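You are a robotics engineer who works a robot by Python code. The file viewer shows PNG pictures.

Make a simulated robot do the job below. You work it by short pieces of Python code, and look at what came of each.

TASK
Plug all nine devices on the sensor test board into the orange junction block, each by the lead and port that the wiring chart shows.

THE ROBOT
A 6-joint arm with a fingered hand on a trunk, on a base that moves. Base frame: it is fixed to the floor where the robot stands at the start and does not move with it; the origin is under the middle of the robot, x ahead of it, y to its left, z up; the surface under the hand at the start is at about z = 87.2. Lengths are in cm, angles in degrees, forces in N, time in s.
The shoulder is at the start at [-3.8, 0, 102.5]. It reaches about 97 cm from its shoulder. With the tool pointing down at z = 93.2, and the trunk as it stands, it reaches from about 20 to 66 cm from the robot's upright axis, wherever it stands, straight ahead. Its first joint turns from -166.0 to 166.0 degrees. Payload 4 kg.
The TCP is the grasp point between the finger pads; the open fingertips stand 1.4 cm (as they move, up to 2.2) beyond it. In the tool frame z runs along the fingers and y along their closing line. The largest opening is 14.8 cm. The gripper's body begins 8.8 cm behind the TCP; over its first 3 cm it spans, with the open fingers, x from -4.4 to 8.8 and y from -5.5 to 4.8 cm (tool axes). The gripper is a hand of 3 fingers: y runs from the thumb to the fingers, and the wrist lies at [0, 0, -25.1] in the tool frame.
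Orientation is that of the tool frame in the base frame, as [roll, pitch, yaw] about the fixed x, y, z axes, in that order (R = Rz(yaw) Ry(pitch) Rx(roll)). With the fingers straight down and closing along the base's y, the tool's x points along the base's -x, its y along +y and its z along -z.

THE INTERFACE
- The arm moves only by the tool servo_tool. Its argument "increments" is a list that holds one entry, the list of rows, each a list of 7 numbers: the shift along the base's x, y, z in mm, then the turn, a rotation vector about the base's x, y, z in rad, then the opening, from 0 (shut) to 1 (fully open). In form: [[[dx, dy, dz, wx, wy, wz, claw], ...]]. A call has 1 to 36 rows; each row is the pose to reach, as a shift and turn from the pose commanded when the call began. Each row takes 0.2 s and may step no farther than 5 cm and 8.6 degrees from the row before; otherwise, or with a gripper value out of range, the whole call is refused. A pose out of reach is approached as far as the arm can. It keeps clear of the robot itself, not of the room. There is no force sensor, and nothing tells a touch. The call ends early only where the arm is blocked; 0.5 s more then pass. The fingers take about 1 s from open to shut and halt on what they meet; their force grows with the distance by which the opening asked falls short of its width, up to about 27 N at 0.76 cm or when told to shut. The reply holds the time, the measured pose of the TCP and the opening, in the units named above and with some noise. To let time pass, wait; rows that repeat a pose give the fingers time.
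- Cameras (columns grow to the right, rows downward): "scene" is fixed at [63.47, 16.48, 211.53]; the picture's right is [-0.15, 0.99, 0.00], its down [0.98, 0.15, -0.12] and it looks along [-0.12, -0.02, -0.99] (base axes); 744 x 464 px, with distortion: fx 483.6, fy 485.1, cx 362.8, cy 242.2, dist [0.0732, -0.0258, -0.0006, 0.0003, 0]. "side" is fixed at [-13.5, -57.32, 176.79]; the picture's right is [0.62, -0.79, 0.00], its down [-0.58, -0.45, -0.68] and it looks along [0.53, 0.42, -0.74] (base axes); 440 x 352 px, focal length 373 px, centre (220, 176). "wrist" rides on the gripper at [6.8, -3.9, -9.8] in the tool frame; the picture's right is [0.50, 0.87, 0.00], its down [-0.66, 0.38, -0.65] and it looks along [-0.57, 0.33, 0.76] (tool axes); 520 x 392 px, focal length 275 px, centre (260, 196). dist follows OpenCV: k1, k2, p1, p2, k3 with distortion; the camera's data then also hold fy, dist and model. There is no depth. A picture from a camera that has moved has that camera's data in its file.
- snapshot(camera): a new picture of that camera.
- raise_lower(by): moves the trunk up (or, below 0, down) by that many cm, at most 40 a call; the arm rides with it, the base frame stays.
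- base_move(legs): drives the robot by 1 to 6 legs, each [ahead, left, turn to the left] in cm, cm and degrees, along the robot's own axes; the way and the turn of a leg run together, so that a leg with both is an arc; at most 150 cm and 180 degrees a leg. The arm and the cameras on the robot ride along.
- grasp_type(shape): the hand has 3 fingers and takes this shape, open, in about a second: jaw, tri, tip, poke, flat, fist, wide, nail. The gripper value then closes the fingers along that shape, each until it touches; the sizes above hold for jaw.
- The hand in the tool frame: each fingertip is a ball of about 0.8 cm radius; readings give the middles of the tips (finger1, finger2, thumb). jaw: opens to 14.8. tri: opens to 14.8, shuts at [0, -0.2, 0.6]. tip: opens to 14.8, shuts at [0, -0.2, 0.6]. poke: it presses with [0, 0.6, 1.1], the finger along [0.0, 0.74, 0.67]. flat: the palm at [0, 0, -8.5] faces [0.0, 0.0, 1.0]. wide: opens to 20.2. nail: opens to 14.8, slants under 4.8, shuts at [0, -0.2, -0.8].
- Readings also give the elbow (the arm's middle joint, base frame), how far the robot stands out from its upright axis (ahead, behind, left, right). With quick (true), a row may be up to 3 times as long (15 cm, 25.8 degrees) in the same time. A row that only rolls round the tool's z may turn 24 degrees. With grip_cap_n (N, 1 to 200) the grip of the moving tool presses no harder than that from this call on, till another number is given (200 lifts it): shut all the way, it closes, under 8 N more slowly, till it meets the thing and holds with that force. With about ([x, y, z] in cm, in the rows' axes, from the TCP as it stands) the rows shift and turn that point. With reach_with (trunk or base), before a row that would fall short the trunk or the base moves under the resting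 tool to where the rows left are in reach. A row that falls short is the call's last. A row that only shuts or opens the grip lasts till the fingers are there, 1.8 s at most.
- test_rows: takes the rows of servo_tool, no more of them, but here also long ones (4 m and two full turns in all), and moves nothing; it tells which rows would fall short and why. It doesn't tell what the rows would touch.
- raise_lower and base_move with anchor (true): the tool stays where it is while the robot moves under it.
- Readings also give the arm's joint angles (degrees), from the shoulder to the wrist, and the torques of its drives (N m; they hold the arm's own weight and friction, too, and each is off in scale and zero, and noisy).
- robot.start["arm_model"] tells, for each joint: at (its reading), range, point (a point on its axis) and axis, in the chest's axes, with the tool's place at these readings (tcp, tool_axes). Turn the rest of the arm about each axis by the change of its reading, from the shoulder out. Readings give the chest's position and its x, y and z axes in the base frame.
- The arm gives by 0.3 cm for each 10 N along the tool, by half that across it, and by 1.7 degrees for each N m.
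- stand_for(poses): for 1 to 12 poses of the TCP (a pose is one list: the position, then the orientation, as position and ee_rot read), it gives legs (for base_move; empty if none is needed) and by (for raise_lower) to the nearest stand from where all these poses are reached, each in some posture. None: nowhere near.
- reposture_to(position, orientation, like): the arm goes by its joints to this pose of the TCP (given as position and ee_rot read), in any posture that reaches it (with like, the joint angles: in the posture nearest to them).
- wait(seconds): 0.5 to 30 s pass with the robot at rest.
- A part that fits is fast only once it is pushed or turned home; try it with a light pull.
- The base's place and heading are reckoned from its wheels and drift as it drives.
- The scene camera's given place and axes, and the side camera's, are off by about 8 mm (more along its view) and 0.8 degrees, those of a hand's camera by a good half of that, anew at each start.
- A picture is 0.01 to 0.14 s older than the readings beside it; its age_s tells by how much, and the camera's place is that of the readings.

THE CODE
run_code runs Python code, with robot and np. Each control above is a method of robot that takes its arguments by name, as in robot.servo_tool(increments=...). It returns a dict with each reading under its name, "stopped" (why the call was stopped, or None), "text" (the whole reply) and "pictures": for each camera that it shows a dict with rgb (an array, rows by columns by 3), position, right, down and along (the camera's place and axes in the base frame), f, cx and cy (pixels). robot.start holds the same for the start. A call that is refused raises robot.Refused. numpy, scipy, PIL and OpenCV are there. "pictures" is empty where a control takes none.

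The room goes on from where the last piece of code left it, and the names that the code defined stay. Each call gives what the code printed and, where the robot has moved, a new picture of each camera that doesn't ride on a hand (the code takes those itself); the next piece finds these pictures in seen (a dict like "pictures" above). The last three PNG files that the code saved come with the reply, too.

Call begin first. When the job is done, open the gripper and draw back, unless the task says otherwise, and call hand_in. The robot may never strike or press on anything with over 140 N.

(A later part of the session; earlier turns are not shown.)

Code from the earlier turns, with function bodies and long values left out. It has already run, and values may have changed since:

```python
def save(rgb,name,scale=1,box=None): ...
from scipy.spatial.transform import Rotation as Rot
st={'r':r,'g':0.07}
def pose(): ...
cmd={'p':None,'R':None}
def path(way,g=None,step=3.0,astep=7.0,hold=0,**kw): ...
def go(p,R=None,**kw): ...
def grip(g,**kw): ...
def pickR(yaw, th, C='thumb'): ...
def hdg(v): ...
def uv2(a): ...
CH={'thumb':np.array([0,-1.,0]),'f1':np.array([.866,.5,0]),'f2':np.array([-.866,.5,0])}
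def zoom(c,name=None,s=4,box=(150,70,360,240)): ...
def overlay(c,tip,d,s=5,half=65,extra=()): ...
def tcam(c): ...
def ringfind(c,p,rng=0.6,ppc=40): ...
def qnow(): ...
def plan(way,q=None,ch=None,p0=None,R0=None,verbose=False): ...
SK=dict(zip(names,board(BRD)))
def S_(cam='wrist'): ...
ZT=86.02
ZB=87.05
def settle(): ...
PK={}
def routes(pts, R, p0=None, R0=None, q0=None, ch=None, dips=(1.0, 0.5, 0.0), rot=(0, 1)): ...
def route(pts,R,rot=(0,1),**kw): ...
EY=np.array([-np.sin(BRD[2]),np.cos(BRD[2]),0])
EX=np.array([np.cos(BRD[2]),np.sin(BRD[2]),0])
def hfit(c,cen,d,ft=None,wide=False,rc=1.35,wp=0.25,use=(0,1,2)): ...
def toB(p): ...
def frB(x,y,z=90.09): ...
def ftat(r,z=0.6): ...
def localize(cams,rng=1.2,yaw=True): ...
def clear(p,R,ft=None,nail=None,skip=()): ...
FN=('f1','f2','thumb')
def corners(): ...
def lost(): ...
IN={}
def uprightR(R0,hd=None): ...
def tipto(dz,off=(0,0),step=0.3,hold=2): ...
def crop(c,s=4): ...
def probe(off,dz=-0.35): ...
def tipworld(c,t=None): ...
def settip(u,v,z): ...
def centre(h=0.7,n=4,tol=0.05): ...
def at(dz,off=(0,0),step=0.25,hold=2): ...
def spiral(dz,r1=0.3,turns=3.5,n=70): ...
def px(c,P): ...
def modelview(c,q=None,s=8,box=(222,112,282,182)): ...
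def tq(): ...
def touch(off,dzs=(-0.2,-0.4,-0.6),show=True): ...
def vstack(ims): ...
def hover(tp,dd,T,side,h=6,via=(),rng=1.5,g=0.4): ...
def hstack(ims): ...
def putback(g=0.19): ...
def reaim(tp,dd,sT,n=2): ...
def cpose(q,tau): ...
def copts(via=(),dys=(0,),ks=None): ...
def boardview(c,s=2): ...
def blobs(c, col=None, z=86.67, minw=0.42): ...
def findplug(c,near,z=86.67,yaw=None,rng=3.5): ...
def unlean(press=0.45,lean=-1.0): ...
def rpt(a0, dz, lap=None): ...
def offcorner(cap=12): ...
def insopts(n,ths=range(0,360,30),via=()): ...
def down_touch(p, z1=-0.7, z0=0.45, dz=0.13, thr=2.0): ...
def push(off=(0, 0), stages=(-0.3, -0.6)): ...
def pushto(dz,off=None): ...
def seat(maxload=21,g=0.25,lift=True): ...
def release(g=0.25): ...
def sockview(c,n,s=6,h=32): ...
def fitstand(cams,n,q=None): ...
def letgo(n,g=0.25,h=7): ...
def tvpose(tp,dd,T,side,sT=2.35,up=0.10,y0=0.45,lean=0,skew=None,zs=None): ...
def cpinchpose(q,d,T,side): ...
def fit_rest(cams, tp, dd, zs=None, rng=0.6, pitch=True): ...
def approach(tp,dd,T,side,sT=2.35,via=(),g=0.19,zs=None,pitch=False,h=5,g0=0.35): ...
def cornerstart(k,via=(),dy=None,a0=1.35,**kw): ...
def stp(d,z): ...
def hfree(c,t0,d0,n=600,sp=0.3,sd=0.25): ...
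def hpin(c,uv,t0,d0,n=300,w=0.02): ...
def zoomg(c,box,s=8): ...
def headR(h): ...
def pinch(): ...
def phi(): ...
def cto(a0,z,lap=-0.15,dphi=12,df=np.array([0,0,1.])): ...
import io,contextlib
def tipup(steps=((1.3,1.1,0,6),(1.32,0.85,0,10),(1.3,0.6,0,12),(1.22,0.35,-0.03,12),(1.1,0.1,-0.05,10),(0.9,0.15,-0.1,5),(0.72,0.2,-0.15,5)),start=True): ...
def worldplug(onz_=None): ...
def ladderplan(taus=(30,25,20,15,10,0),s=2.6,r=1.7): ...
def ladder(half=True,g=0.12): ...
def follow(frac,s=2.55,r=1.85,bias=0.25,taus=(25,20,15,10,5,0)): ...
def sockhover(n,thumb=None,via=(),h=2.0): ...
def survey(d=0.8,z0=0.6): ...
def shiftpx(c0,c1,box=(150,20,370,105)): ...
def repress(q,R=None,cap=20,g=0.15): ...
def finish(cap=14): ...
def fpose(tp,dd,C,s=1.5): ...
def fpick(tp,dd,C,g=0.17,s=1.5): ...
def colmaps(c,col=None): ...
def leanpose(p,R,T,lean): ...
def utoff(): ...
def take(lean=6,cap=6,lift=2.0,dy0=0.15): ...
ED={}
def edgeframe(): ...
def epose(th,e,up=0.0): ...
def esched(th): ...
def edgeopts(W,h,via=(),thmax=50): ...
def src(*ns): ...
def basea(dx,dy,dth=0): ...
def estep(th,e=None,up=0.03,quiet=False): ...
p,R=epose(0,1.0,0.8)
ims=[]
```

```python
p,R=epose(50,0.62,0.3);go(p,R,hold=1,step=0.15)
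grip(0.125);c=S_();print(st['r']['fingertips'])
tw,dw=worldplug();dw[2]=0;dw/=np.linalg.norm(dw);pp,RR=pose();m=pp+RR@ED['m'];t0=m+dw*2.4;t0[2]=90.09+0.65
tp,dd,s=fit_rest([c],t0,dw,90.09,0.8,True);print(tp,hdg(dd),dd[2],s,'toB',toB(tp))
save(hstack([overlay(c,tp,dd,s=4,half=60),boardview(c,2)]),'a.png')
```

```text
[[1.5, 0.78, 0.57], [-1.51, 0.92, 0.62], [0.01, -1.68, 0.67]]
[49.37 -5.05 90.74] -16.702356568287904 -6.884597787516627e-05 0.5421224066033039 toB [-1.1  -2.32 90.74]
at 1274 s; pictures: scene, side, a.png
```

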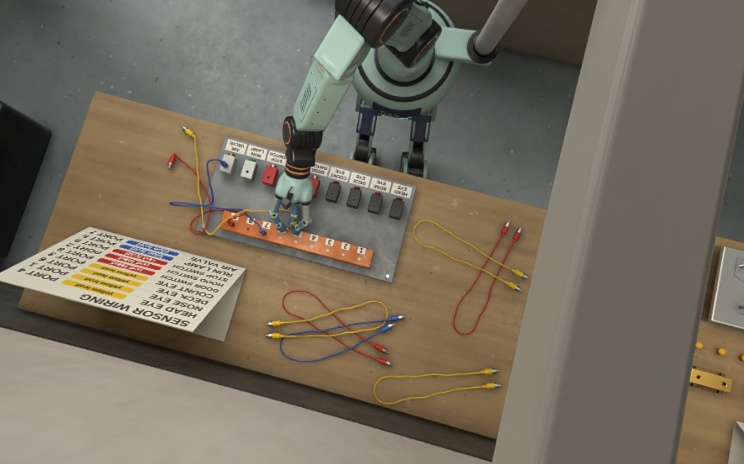

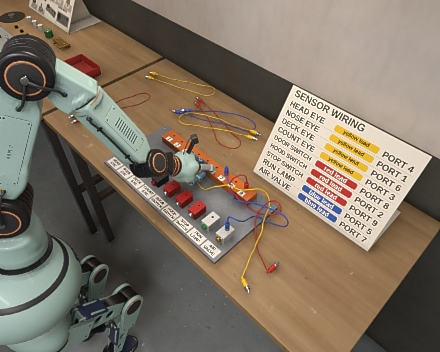

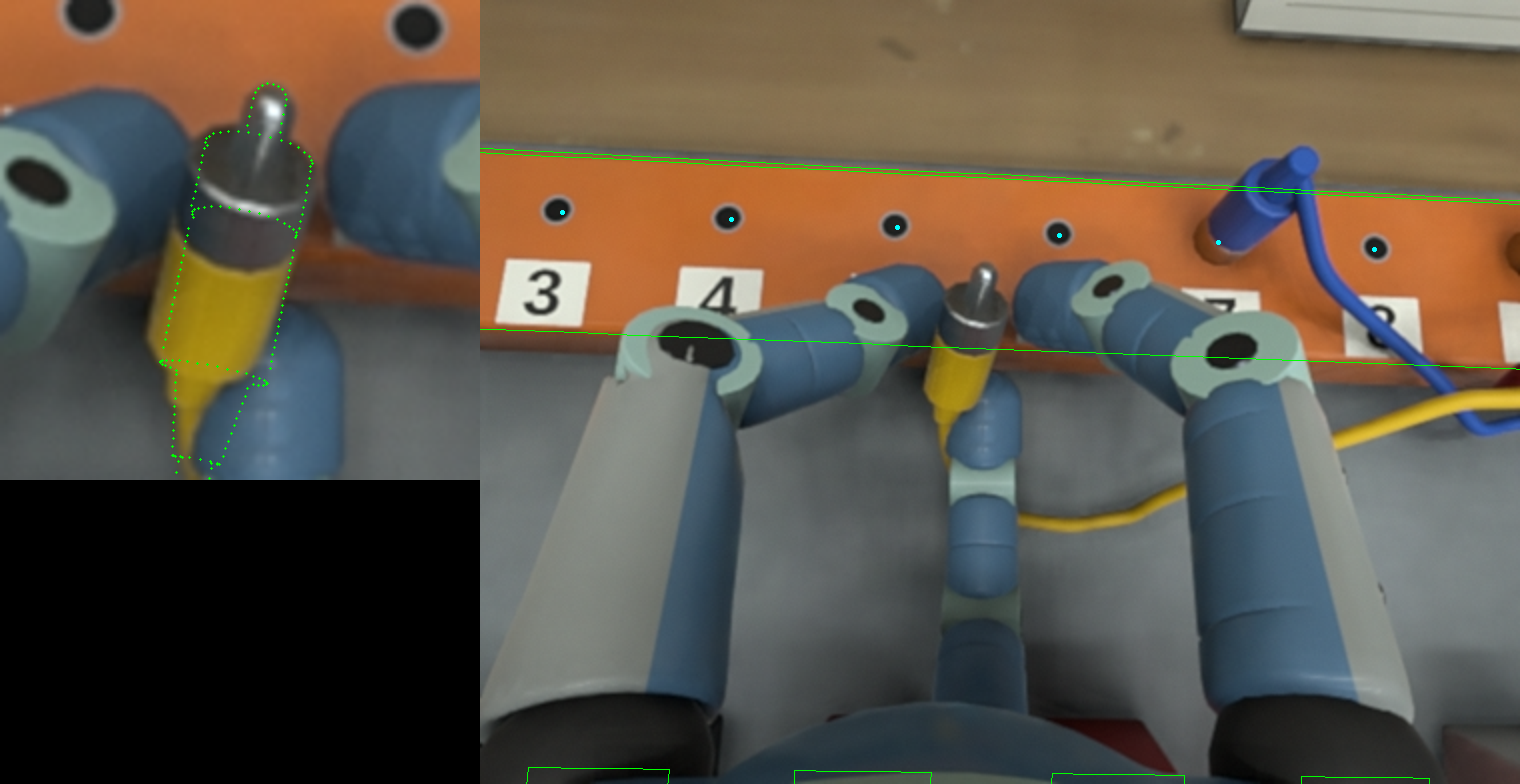

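```python
c=S_();t0,d0=PK['htp'].copy(),PK['hd'].copy()
d1=np.array([0.9,-0.3,-0.35]);d1/=np.linalg.norm(d1)
r=hfree(c,np.array([2.0,-0.8,0.3]),d1);print(r if not hasattr(r,'size') else '')
print(PK['htp'],PK['hd'],worldplug(),st['r']['fingertips'],ED['m'],ED['f'])
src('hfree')
save(overlay(tcam(c),PK['htp'],PK['hd'],s=6,half=60),'a.png')
```

```text
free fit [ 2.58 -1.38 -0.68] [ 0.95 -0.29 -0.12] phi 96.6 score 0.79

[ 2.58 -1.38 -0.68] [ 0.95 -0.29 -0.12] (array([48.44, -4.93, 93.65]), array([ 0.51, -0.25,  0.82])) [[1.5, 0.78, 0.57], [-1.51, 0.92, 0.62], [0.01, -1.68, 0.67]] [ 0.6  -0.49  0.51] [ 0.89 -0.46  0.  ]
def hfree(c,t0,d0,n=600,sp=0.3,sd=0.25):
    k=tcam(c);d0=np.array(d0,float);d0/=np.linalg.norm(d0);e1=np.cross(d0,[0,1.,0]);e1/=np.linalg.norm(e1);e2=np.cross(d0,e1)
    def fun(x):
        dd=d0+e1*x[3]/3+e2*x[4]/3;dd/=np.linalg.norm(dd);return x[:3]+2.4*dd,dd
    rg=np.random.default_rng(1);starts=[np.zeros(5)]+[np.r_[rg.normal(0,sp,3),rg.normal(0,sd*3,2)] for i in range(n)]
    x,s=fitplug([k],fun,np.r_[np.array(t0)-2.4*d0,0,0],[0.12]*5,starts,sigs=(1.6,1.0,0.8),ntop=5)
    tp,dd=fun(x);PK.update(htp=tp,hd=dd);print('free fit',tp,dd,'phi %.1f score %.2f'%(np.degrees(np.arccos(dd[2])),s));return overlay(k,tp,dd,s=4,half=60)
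at 1274 s; pictures: a.png
```

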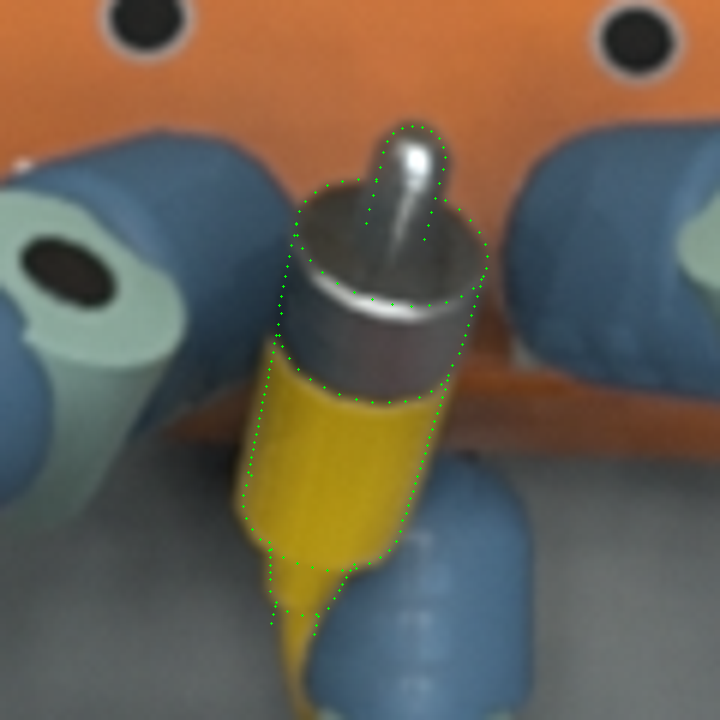

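```python
grip(0,grip_cap_n=2);c=S_();print(st['r']['fingertips'])
im=hfree(c,PK['htp'],PK['hd']);print(pinch(),utoff())
save(hstack([overlay(tcam(c),PK['htp'],PK['hd'],s=5,half=60),boardview(c,2)]),'a.png')
```

```text
[[1.15, 0.58, 0.59], [-1.19, 0.7, 0.61], [0.03, -1.19, 0.66]]
free fit [ 2.88 -0.67 -1.25] [ 0.96 -0.12 -0.24] phi 104.0 score 0.76
(np.float64(2.702275861127909), np.float64(-1.2475854697815314), np.float64(2.0957576195734084)) (np.float64(0.8830628876243125), np.float64(3.1438073049400654), np.float64(2.260744417315753), np.float64(4.532903478957852))
at 1276 s; pictures: scene, side, a.png
```

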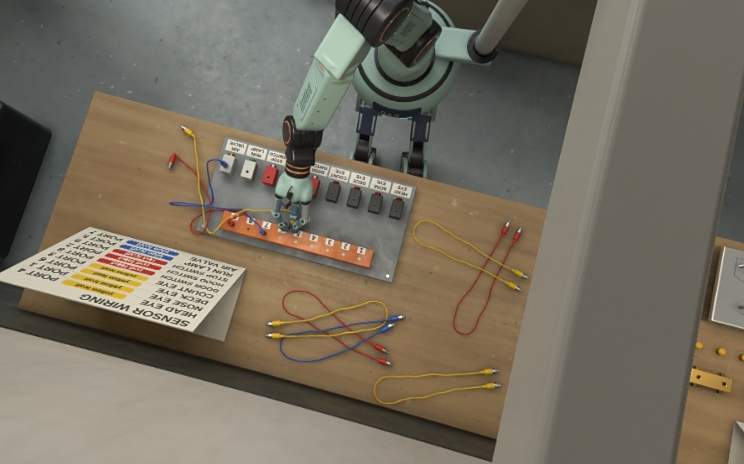

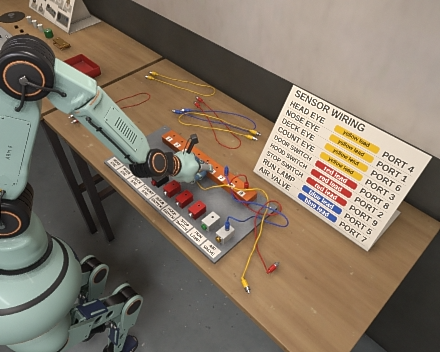

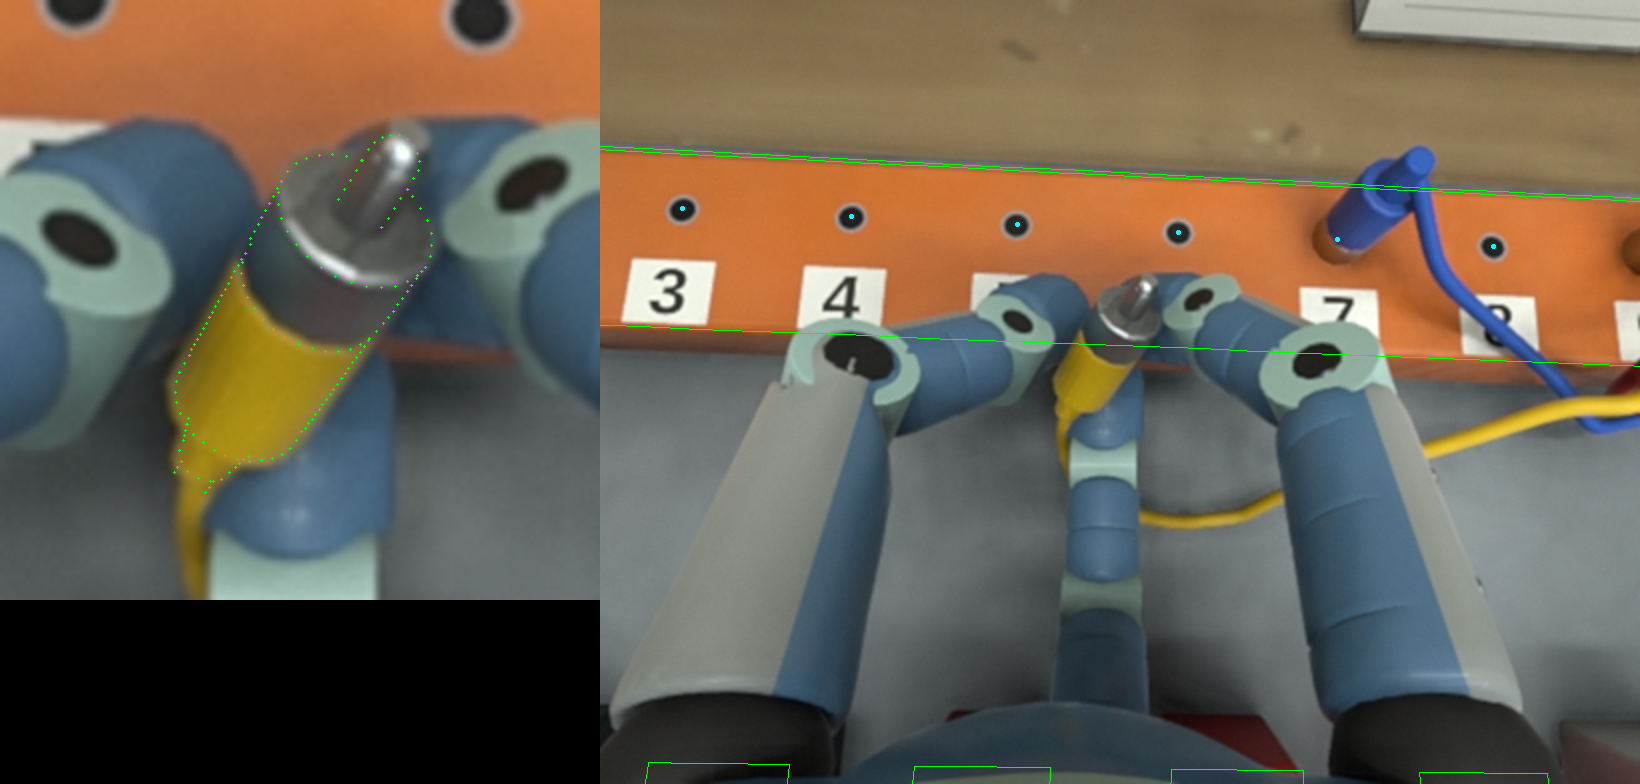

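```python
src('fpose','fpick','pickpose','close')
p,R=epose(50,0.6,1.5);go(p,R,step=0.4)
way=[epose(t,0.6+(50-t)/50*1.5,1.5) for t in (40,30,20,10,0)];path(way,step=0.5,astep=4,hold=2)
c=S_();print(st['r']['fingertips'],lost());im=hfree(c,PK['htp'],PK['hd']);tw,dw=worldplug();print(toB(tw),hdg(dw),dw[2])
save(hstack([im,boardview(c,2)]),'a.png')
```

```text
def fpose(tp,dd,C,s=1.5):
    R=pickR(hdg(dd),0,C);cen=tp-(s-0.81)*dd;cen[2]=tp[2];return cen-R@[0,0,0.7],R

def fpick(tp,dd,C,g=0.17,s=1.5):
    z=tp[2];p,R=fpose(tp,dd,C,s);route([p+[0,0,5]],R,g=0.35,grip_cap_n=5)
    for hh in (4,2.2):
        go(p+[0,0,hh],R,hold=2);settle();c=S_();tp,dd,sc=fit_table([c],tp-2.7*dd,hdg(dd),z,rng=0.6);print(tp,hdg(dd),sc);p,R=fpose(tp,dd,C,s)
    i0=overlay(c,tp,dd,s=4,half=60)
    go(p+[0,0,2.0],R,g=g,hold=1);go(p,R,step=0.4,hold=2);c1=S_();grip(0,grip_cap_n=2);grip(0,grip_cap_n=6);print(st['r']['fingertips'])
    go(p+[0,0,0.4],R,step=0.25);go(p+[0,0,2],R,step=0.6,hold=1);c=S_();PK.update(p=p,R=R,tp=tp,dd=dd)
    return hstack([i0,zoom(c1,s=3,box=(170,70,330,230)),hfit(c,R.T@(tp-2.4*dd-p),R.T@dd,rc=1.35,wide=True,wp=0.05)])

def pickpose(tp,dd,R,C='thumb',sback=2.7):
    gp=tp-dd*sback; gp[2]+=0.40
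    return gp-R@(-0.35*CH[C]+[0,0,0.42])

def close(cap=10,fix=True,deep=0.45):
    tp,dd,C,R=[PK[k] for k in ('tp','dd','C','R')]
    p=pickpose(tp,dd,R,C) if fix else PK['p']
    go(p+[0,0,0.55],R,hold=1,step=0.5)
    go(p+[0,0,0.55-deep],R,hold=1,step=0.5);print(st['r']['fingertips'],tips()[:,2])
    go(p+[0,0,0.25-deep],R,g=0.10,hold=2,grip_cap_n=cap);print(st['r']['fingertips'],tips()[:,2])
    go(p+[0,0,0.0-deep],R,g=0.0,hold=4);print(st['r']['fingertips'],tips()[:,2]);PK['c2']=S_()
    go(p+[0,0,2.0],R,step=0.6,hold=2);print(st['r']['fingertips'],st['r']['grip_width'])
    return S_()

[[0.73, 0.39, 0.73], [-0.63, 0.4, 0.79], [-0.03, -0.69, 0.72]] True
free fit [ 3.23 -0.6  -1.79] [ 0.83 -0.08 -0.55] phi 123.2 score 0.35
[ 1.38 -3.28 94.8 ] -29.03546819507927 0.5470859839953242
at 1281 s; pictures: scene, side, a.png
```

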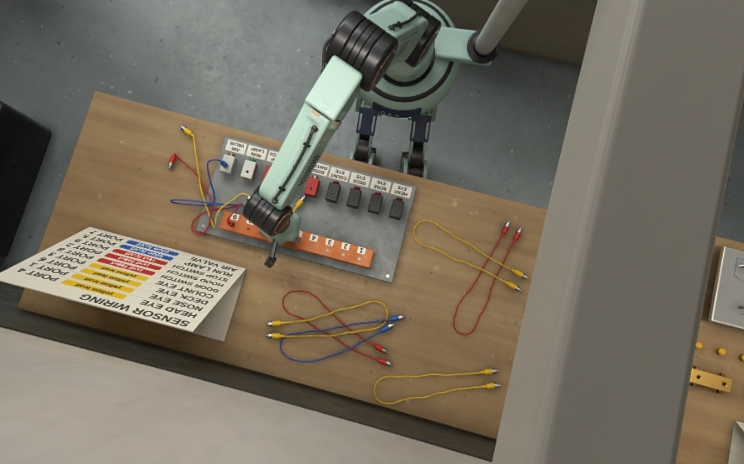

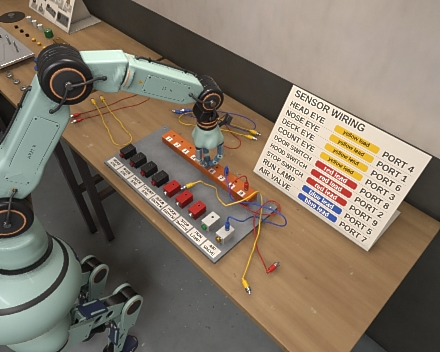

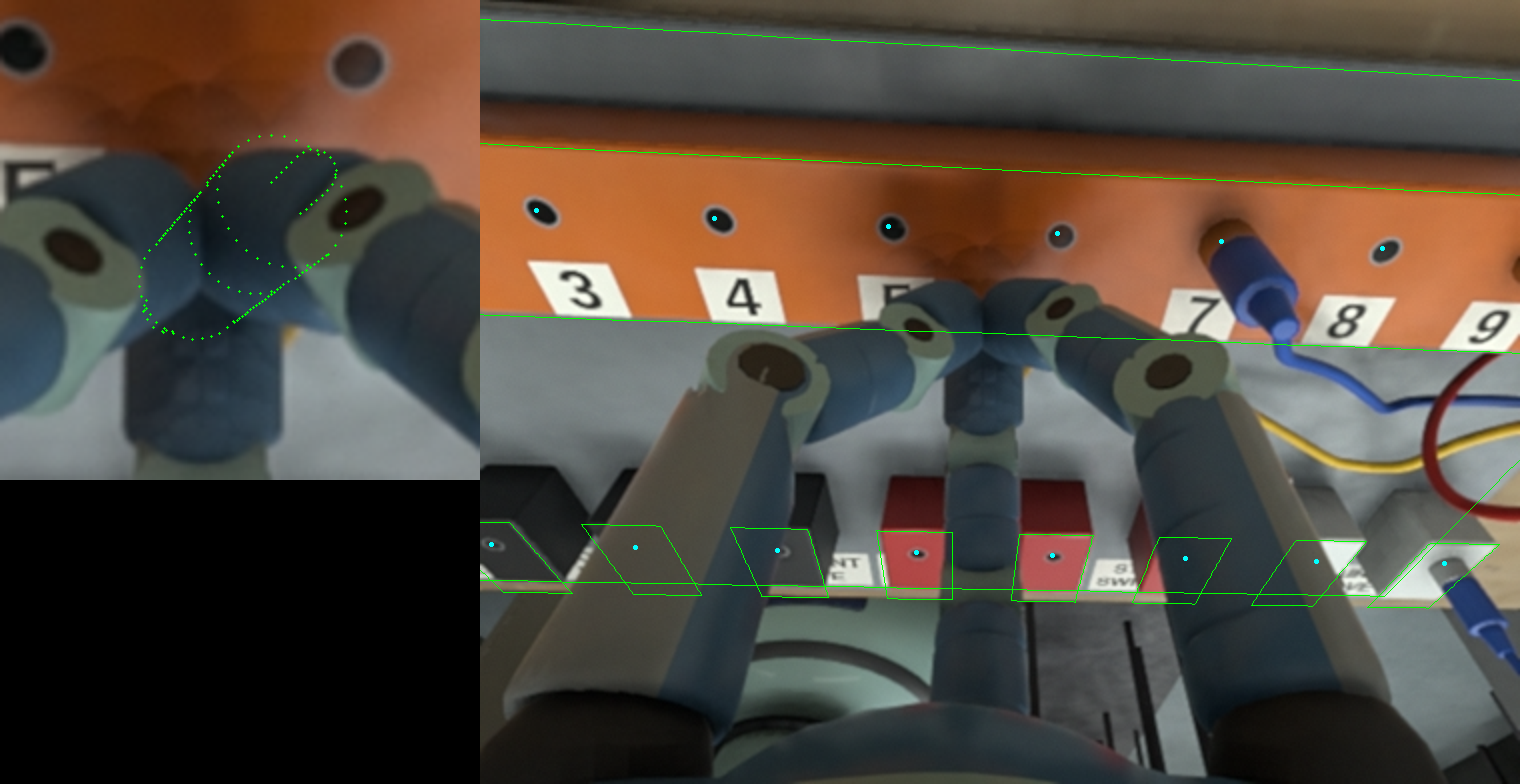

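```python
route([[44,-3,99]],pickR(180,0,'f2'),g=0.45);settle();c=S_();localize([c],1.0,yaw=False)
print([(toB(b[0]).round(1)) for b in blobs(c,None,ZB+0.65)])
save(boardview(c,2),'a.png')
```

```text
board shift [0.04 0.15] yaw 0.00 n 5 res med 0.01 max 0.03
[array([-10.1,  -2.3,  87.7]), array([-19.7, -34.1,  87.7])]
at 1282 s; pictures: scene, side, a.png
```

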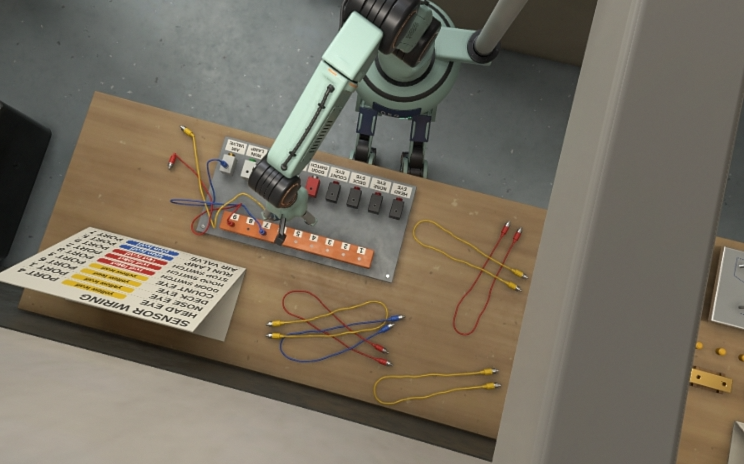

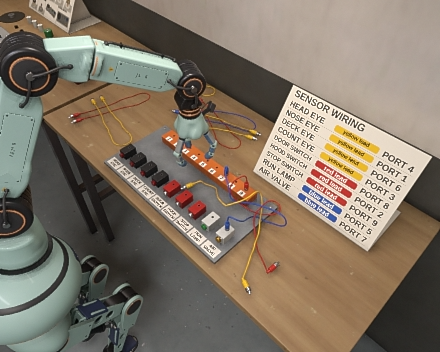

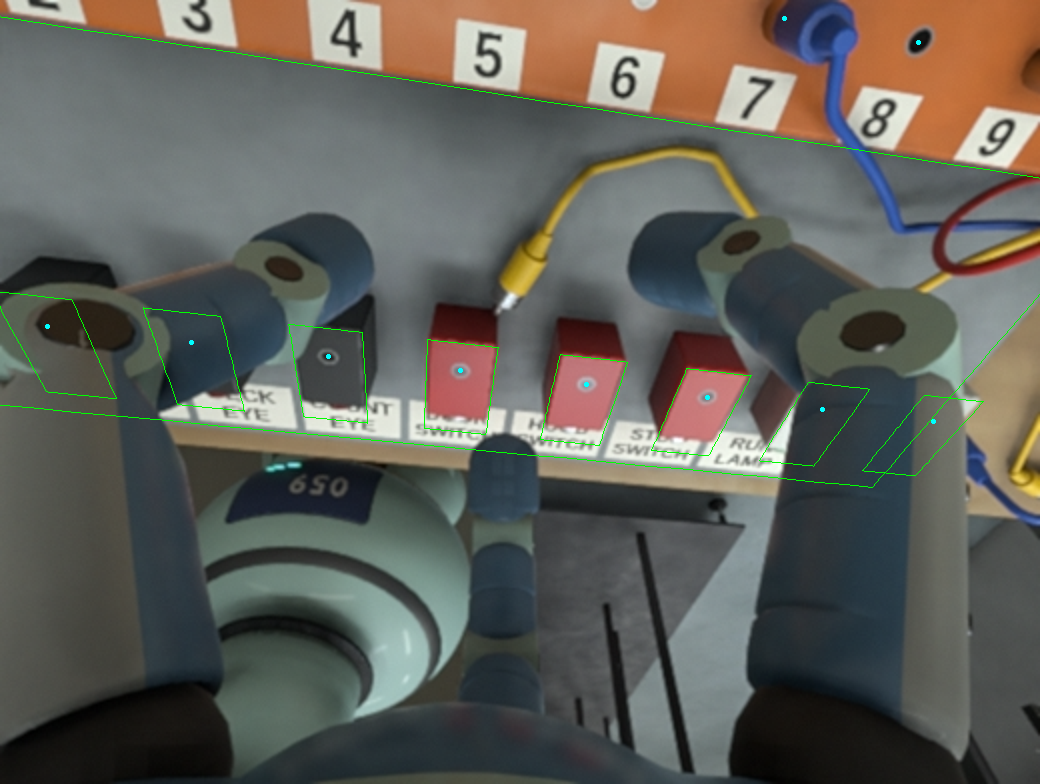

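```python
tp,dd=findplug(c,frB(-10.1,-2.3),ZB+0.65,yaw=155)
def rg(g): return 0.8+7.4*g
def lpose(tp,dd,C,th,s=2.9,zs=None,rc=1.6):
    zs=ZT if zs is None else zs
    R=pickR(hdg(dd),th,C);m=-0.5*rc*CH[C]+[0,0,0.6];q=tp-s*dd;q[2]=zs+0.8
    return q-R@m,R
def lopts(tp,dd,zs=None,ths=(35,40,45,50,55),Cs=FN,s=2.9,via=()):
    zs=ZT if zs is None else zs
    for C in Cs:
        for th in ths:
            p,R=lpose(tp,dd,C,th,s,zs);w,Q,d=routes(list(via)+[p+[0,0,6]],R)
            ok=None
            if w: bad,Q2=plan([(p,R)],Q[-1],None,p+[0,0,6],R);ok=(round(d),Q2[-1].round(),bad and bad[:5])
            print(C,th,clear(p+[0,0,0.3],R,ftat(rg(0.18)),False,skip=('table','board') if zs>87 else ('table',)),clear(p,R,ftat(1.6),False),ok)
lopts(tp,dd,ZB)
save(overlay(c,tp,dd,s=4,half=60),'a.png')
```

```text
plug [37.95 -2.34 87.7 ] 152.1 0.84
f1 35 (-0.34, 'DOOR', 0) (-0.12, 'DOOR', 1) (212, array([  29.,   38.,   75.,    4.,   92., -123.]), None)
f1 40 (-0.19, 'DOOR', 0) (-0.0, 'board', 14) (212, array([  28.,   42.,   70.,    4.,   99., -123.]), None)
f1 45 (-0.01, 'DOOR', 0) (-0.17, 'plug p7', 21) (212, array([  28.,   46.,   64.,    3.,  105., -123.]), None)
f1 50 (-0.9, 'plug p7', 21) (-1.13, 'plug p7', 21) None
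f1 55 (-1.8, 'plug p7', 21) (-2.03, 'plug p7', 21) None
f2 35 (-1.04, 'plug p7', 22) (-1.04, 'plug p7', 22) (-28, array([ 29.,  38.,  75.,   4.,  92., 117.]), None)
f2 40 (-0.91, 'plug p7', 22) (-0.91, 'plug p7', 22) (-28, array([ 28.,  42.,  70.,   4.,  99., 117.]), None)
f2 45 (-1.33, 'block', 22) (-1.6, 'block', 22) (-28, array([ 28.,  46.,  64.,   3., 105., 117.]), None)
f2 50 (-1.69, 'block', 22) (-1.69, 'block', 22) None
f2 55 (-1.8, 'plug p7', 21) (-2.03, 'plug p7', 21) None
thumb 35 (-0.34, 'DOOR', 14) (-0.12, 'DOOR', 15) (92, array([29., 38., 75.,  4., 92., -3.]), None)
thumb 40 (-0.19, 'DOOR', 14) (-0.0, 'board', 0) (92, array([28., 42., 70.,  4., 99., -3.]), None)
thumb 45 (-0.01, 'DOOR', 14) (-0.17, 'plug p7', 21) (92, array([ 28.,  46.,  64.,   3., 105.,  -3.]), None)
thumb 50 (-0.9, 'plug p7', 21) (-1.13, 'plug p7', 21) None
thumb 55 (-1.8, 'plug p7', 21) (-2.03, 'plug p7', 21) None
at 1282 s; pictures: a.png
```

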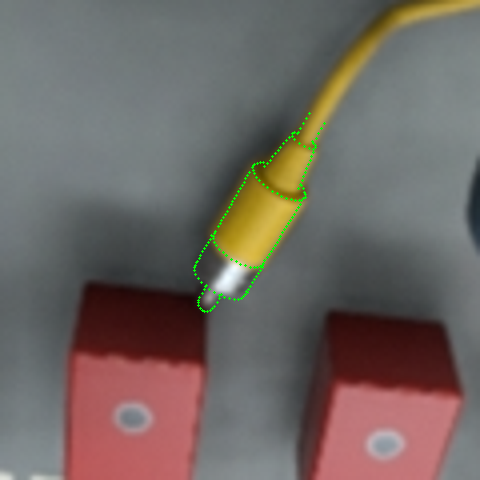

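```python
def lapproach(tp,dd,C,th,s=2.9,zs=None,via=(),g=0.17,g0=0.3,h=5,pitch=False,back=0.0,rot=(0,1)):
    zs=ZT if zs is None else zs;p,R=lpose(tp,dd,C,th,s,zs);up=np.array([0,0,1.])-back*uv2(hdg(dd))
    route(list(via)+[p+up*h],R,rot=rot,g=g0,grip_cap_n=5);go(cmd['p'],R,hold=1);settle();c=S_()
    tp,dd,sc=fit_rest([c],tp,dd,zs,1.2,pitch);print('%dcm'%h,tp,round(hdg(dd),1),round(dd[2],2),round(sc,2));i0=overlay(c,tp,dd,s=4,half=60)
    if sc<0.35: save(i0,'z.png');raise RuntimeError('poor fit')
    for k,hh in enumerate((2.0,0.7,0.7)):
        p,R=lpose(tp,dd,C,th,s,zs)
        if k==0: go(p+up*(hh+0.6),R,g=g)
        go(p+up*hh,R,hold=2,step=0.6);settle();c=S_()
        tp,dd,sc=fit_rest([c],tp,dd,zs,0.6,pitch);p2,R2=lpose(tp,dd,C,th,s,zs)
        print('%.1f'%hh,tp,round(hdg(dd),1),round(dd[2],2),round(sc,2),'off',p2-p,clear(p2+[0,0,0.25],R2,skip=('table',) if zs<87 else ('table','board')))
        if k==1 and np.linalg.norm((p2-p)[:2])<0.2: break
    PK.update(tp=tp,dd=dd,C=C,th=th,s=s,p=p2,R=R2,low=c,zs=zs)
    return hstack([i0,overlay(c,tp,dd,s=4,half=60)])
for th,s in ((42,3.05),(43,3.0),(42,3.1)):
    p,R=lpose(tp,dd,'thumb',th,s,ZB);print(clear(p+[0,0,0.25],R,ftat(rg(0.165)),False,skip=('table','board')),clear(p,R,ftat(1.5),False,skip=('table','board')))
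go(cmd['p']+[0,0,2])
im=lapproach(tp,dd,'thumb',42,3.05,ZB,g=0.165);save(im,'a.png')
```

```text
(0.05, 'block', 5) (0.2, 'block', 5)
(0.04, 'block', 5) (0.17, 'plug p7', 21)
(0.01, 'block', 5) (0.15, 'block', 5)
5cm [37.99 -2.5  87.7 ] 151.6 -0.0 0.76
2.0 [37.95 -2.6  87.7 ] 150.8 -0.0 0.73 off [-0.07 -0.13  0.  ] (-0.0, 'block', 5)
0.7 [37.93 -2.55 87.7 ] 150.6 -0.0 0.75 off [-0.02  0.04  0.  ] (0.01, 'block', 5)
at 1292 s; pictures: scene, side, a.png
```

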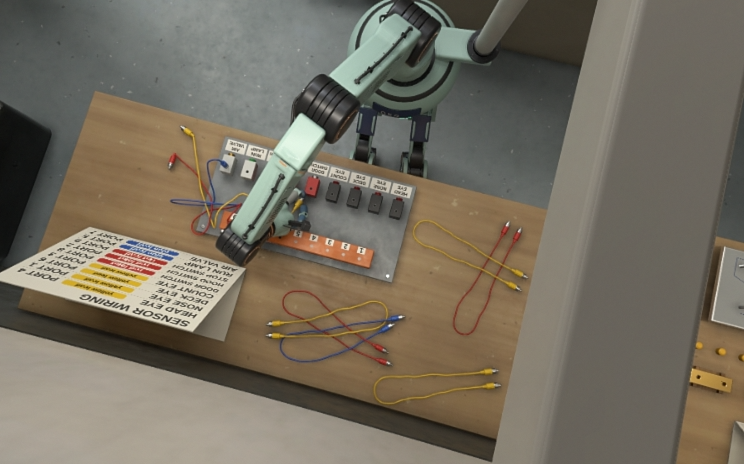

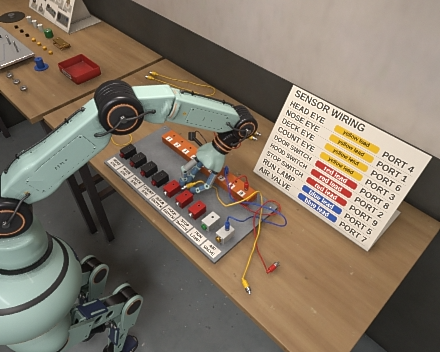

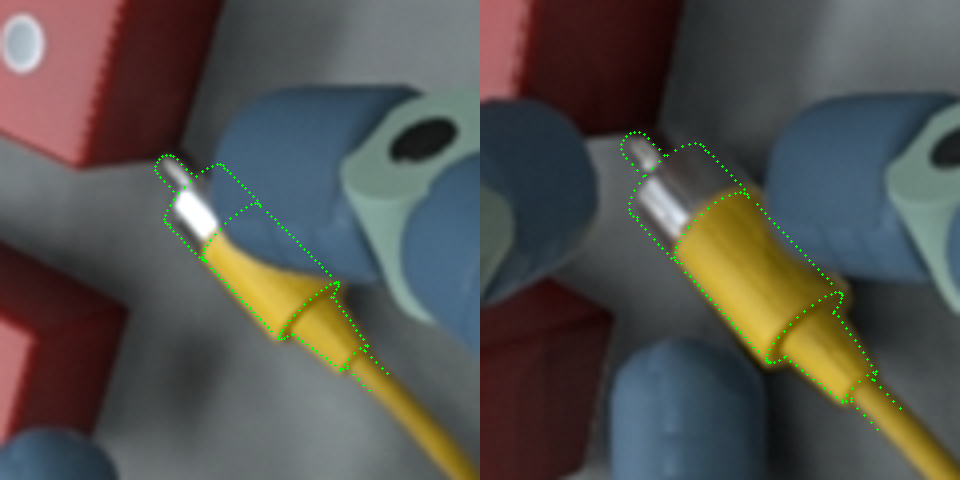

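```python
def ftr(): return np.round(np.linalg.norm(np.array(st['r']['fingertips'])[:,:2],axis=1),2)
def pin2():
    # plug against the two-finger pinch: s, offset (+ = away from the front finger), skew, gap, front finger's distance
    ft=np.array(st['r']['fingertips']);iF=FN.index(PK['C']);a,b=[ft[i] for i in range(3) if i!=iF];m=(a+b)/2;t,d=PK['htp'],PK['hd']
    s=(t-m)@d;v=t-s*d-m;n=np.cross(d,a-b);n/=np.linalg.norm(n);n*=-np.sign(n@(ft[iF]-m));vf=ft[iF]-t;df=np.linalg.norm(vf-(vf@d)*d)
    return 's %.2f off %.2f skew %.0f gap %.2f F %.2f phi %.0f'%(s,v@n,np.degrees(np.arcsin(d@(a-b)/np.linalg.norm(a-b))),np.linalg.norm(a-b),df,phi())
def pfit(c,t=None,d=None,wide=True):
    t=PK['htp'] if t is None else t;d=PK['hd'] if d is None else d;iF=FN.index(PK['C'])
    with contextlib.redirect_stdout(io.StringIO()): im=hfit(c,t-2.4*d,d,rc=1.38,wide=wide,wp=0.12,use=[i for i in range(3) if i!=iF])
    print('fit',PK['htp'],pin2(),'sc %.2f'%PK['hs'],ftr());return im
def lost2(): return ftr().max()<rg(st['g'])+0.05
p,R,tp,dd=[PK[k] for k in ('p','R','tp','dd')]
go(p+[0,0,0.6],R,g=0.14,hold=1,step=0.25)
zc=down_touch(p,z1=-0.4,z0=0.4,dz=0.12,thr=1.5);print(zc,ftr())
c0=S_()
grip(0.085,grip_cap_n=5);print(ftr(),st['r']['grip_width'],tq());c1=S_()
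i1=pfit(c1,R.T@(tp-pose()[0]),R.T@dd)
go(p+[0,0,0.4],R,step=0.2);go(p+[0,0,1.2],R,step=0.4,hold=2);c2=S_();i2=pfit(c2)
save(hstack([zoom(c0,s=4,box=(190,90,310,210)),i1,i2]),'a.png')
```

```text
touch 0.28:0.7 0.16:0.5 0.04:1.7 pose z 0.28
0.1432000000000001 [1.78 1.75 1.76]
[1.45 1.4  1.25] 1.94 (-29.48, -2.76)
fit [ 0.04 -1.36  2.39] s 2.76 off -0.25 skew -2 gap 2.60 F 1.18 phi 39 sc 0.71 [1.45 1.4  1.25]
fit [ 0.03 -1.39  2.4 ] s 2.79 off -0.21 skew -2 gap 2.60 F 1.19 phi 40 sc 0.74 [1.45 1.4  1.25]
at 1305 s; pictures: scene, side, a.png
```

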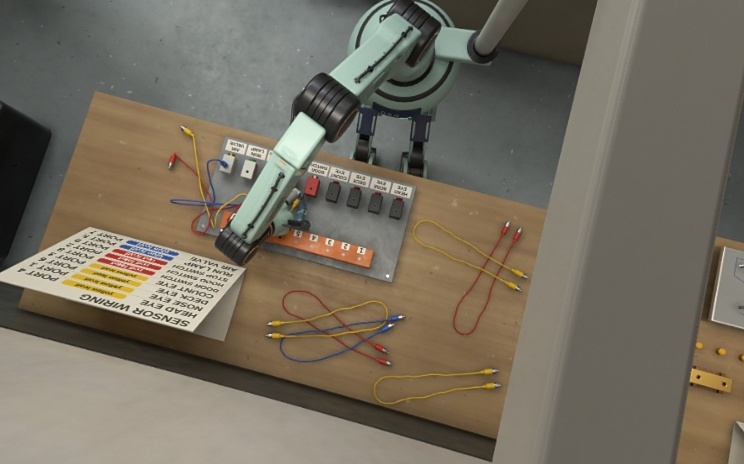

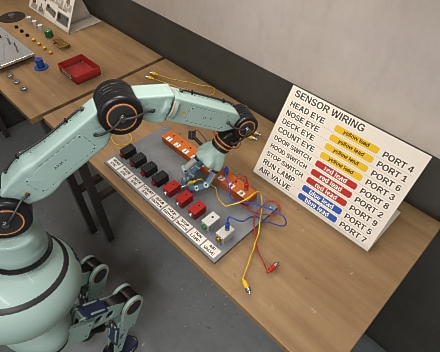

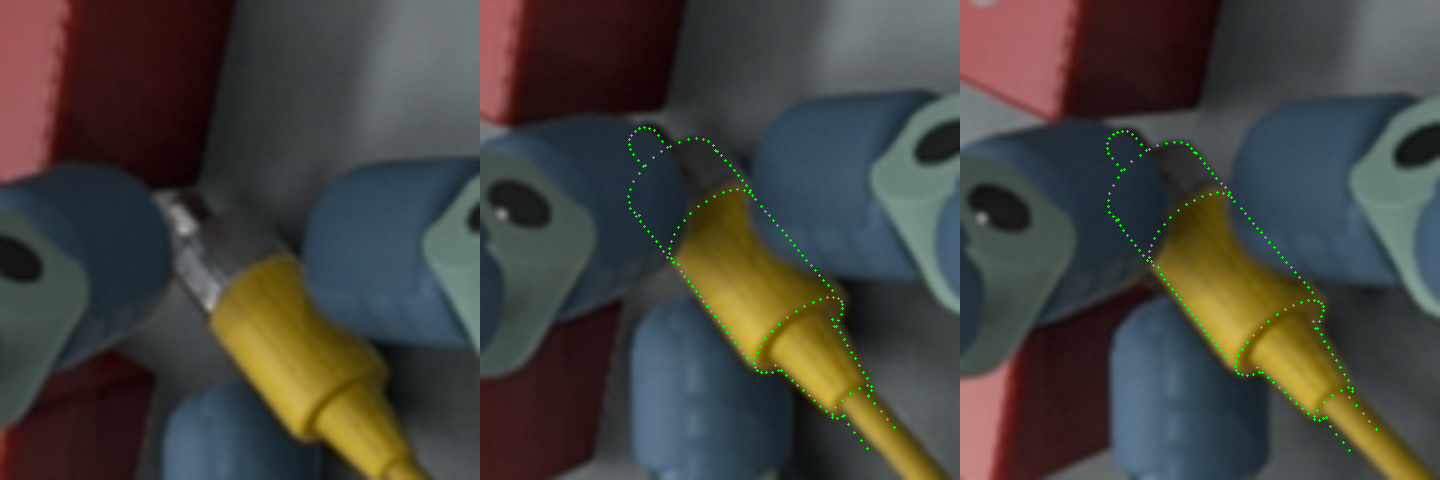

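```python
ims=[]
grip(0.06,grip_cap_n=5);c=S_();print(st['r']['fingertips'],st['r']['grip_width']);ims.append(pfit(c))
grip(0.035,grip_cap_n=5);c=S_();print(st['r']['fingertips'],st['r']['grip_width']);ims.append(pfit(c))
save(hstack(ims),'a.png')
```

```text
[[1.33, 0.57, 0.4], [-1.27, 0.6, 0.44], [-0.01, -1.25, 0.41]] 1.94
fit [ 0.03 -1.4   2.39] s 2.78 off -0.23 skew -2 gap 2.60 F 1.18 phi 41 sc 0.74 [1.45 1.4  1.25]
[[1.33, 0.57, 0.4], [-1.27, 0.6, 0.44], [-0.01, -1.25, 0.41]] 1.94
fit [ 0.04 -1.39  2.37] s 2.76 off -0.25 skew -2 gap 2.60 F 1.16 phi 40 sc 0.73 [1.45 1.4  1.25]
at 1306 s; pictures: scene, side, a.png
```

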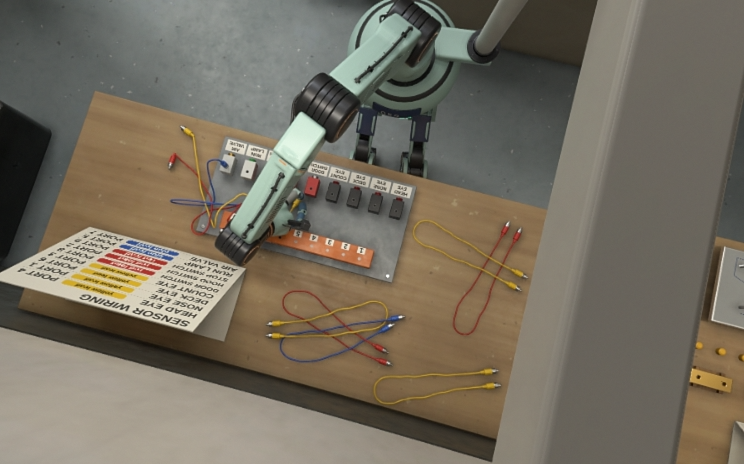

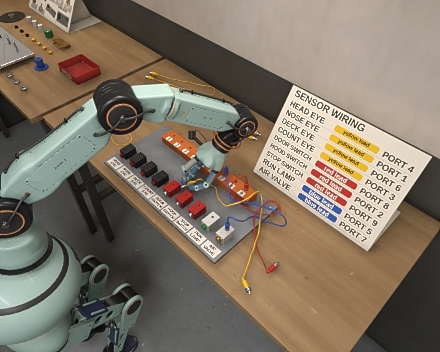

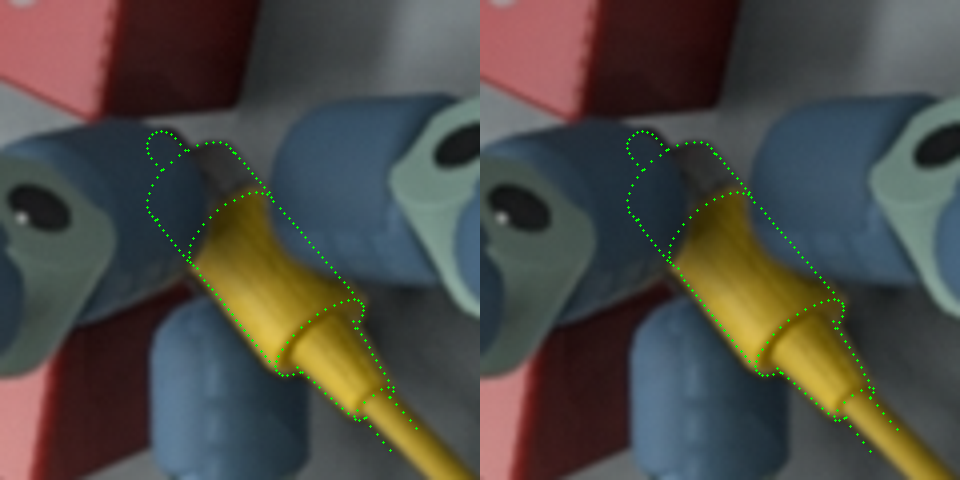

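```python
def fopts(n,hs=range(0,360,30),via=()):
    for h in hs:
        R=uprightR(pickR(h,0,PK['C']));p=SK[n]-R@PK['htp'];w,Q,d=routes(list(via)+[p+[0,0,4]],R)
        print(h,'cam hdg %.0f'%hdg(R@[7,-3.7,0]),clear(p-[0,0,0.5],R),(round(d),Q[-1].round()) if w else 'no route')
def fhover(n,hF,via=(),h=2.0,rot=(0,1),off=(0,0)):
    R=uprightR(pickR(hF,0,PK['C']));p=SK[n]-R@PK['htp']+[off[0],off[1],0]
    route(list(via)+[p+[0,0,h+1.5]],R,step=2.0,rot=rot);go(p+[0,0,h],R,hold=2,step=1);settle();c=S_()
    if ftr().max()<1.1: raise RuntimeError('plug lost')
    im=pfit(c);localize([c],0.7,yaw=False);q,s=ringfind(c,SK[n],0.4);print('socket',q-SK[n],round(s,2))
    IN.clear();IN.update(n=n,q=q if s>1.2 else SK[n].copy(),R=uprightR(R),c=c,hF=hF)
    print(clear(IN['q']-[0,0,0.5]-IN['R']@PK['htp'],IN['R']))
    return hstack([im,boardview(c,2)])
p=cmd['p'].copy();go(p+[0.3,0.5,2.5],step=0.8);go(p+[0.5,2,7],step=1.5)
fopts('p6',(30,60,83,110,140,173))
im=fhover('p6',83,via=[cmd['p']+[2,1,1]]);save(im,'a.png')
```

```text
30 cam hdg -38 (0.28, 'block', 14) (-121, array([ 14.,  45.,  49., -27., 103., 135.]))
60 cam hdg -8 (0.28, 'block', 14) (-91, array([ 10.,  30.,  76., -37.,  79., 122.]))
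83 cam hdg 15 (0.28, 'block', 14) (-68, array([ 10.,  21.,  93., -45.,  60., 112.]))
110 cam hdg 42 (0.28, 'block', 14) (-41, array([ 13.,  11., 109., -55.,  36.,  99.]))
140 cam hdg 72 (0.28, 'block', 14) no route
173 cam hdg 105 (0.0, 'plug p7', 9) (22, array([ 37.,   9., 116.,  71.,  27., -88.]))
fit [-0.07 -1.41  2.65] s 2.95 off 0.11 skew 1 gap 2.53 F 1.41 phi 43 sc 0.73 [1.33 1.4  1.25]
board shift [-0.01 -0.14] yaw 0.00 n 2 res med 0.01 max 0.01
socket [ 0. -0.  0.] 1.51
(0.38, 'block', 16)
at 1314 s; pictures: scene, side, a.png
```

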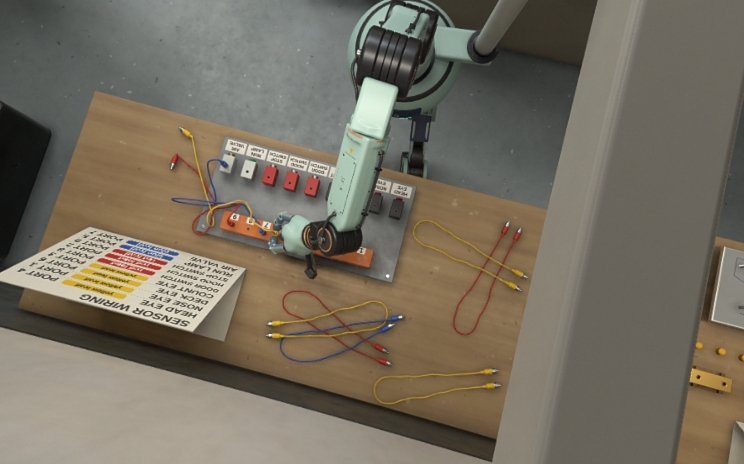

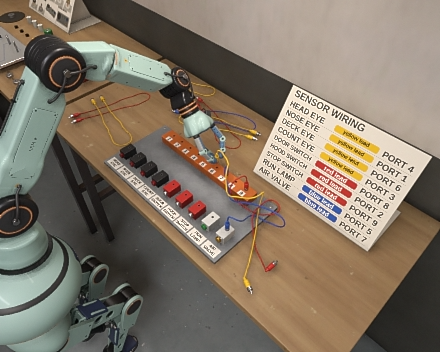

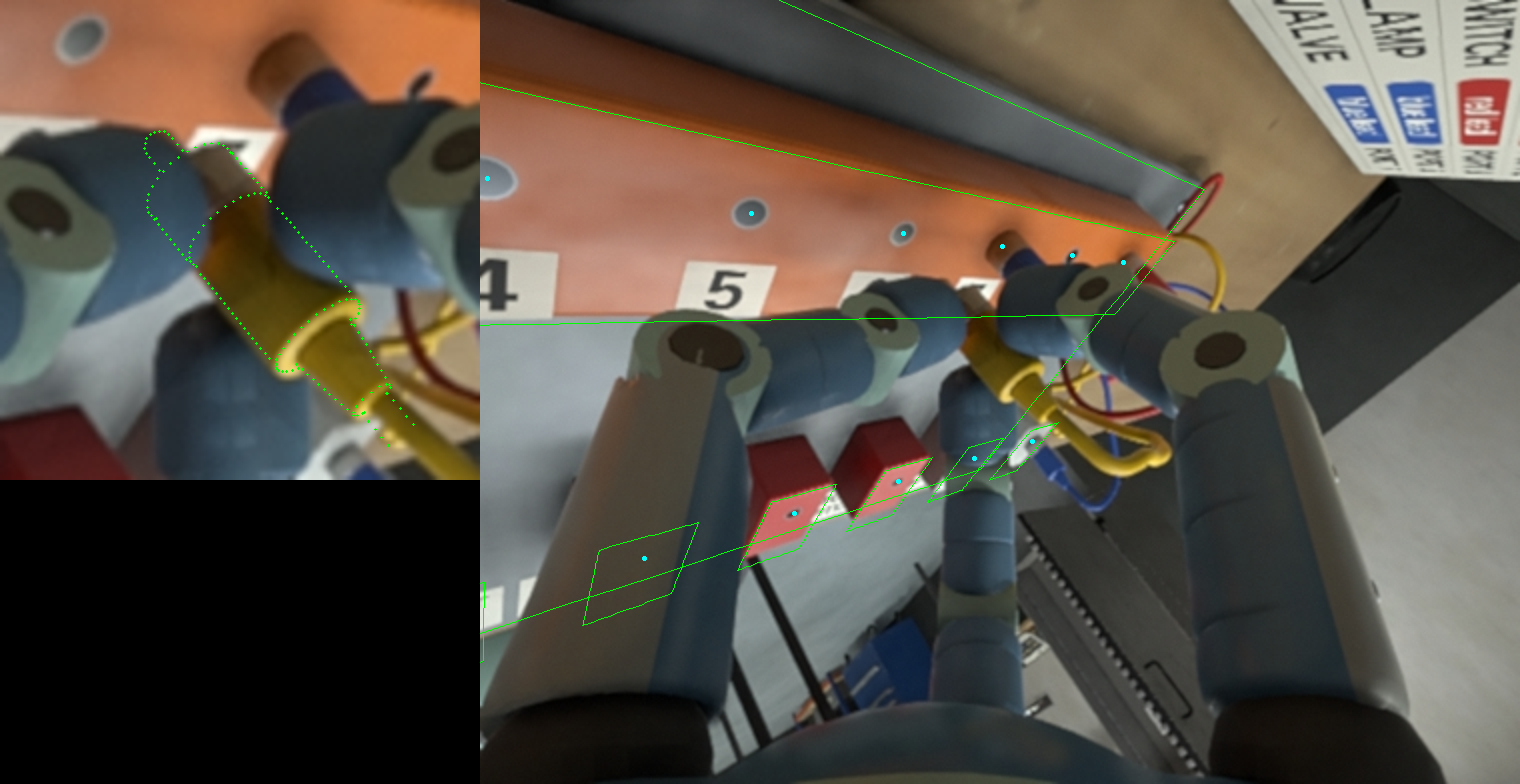

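```python
def pinchpt():
    ft=np.array(st['r']['fingertips']);iF=FN.index(PK['C']);m=np.mean([ft[i] for i in range(3) if i!=iF],0);s=(PK['htp']-m)@PK['hd'];return PK['htp']-s*PK['hd'],s
def standtouch(off,press=0.08):
    R=uprightR(cmd['R']);p=IN['q']+off-R@PK['htp'];go(p+[0,0,1.0],R,step=0.5)
    zc=down_touch(p,z0=0.55,thr=1.5)
    if zc is None: raise RuntimeError('no touch')
    go(p+[0,0,zc-press],hold=1,step=0.2);print('zc %.2f'%zc);return zc
def swing(da,dz=0.0):
    m,s=pinchpt();R0=cmd['R'];P=cmd['p']+R0@m;ax=np.cross(R0[:,2],[0,0,-1.]);ax/=np.linalg.norm(ax)
    R=Rot.from_rotvec(ax*np.radians(da)).as_matrix()@R0;dw=R0@PK['hd']
    go(P+[0,0,dz]-R@m,R,step=0.15,astep=2,hold=2);c=S_();IN['c']=c
    d=R.T@dw;im=pfit(c,m+s*d,d);print('   err',pose()[0]-cmd['p'],'tq',np.round(tq(),1),'world',cmd['R']@PK['hd']);return im
standtouch(-1.5*EX+0.3*EY);print(tq())
ims=[pfit(S_()),swing(8),swing(8)];save(hstack(ims),'a.png')
```

```text
touch 0.42:0.5 0.29:0.4 0.16:0.4 0.03:0.2 -0.10:0.7 -0.23:2.4 pose z -0.08
zc -0.09
(-21.29, -1.71)
fit [-0.1  -1.28  2.52] s 2.83 off -0.04 skew -0 gap 2.55 F 1.39 phi 42 sc 0.68 [1.41 1.44 1.25]
fit [-0.04 -0.98  2.69] s 2.77 off -0.05 skew 1 gap 2.55 F 1.52 phi 35 sc 0.67 [1.41 1.44 1.25]
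   err [-0.09 -0.11 -0.07] tq [-22.4  -2.6] world [-0.02 -0.   -1.  ]
fit [-0.18 -1.09  2.7 ] s 2.83 off 0.05 skew 1 gap 2.33 F 1.48 phi 36 sc 0.68 [1.15 1.4  1.23]
   err [ 0.03 -0.18  0.04] tq [-23.2  -3.4] world [-0.02  0.16 -0.99]
at 1325 s; pictures: scene, side, a.png
```

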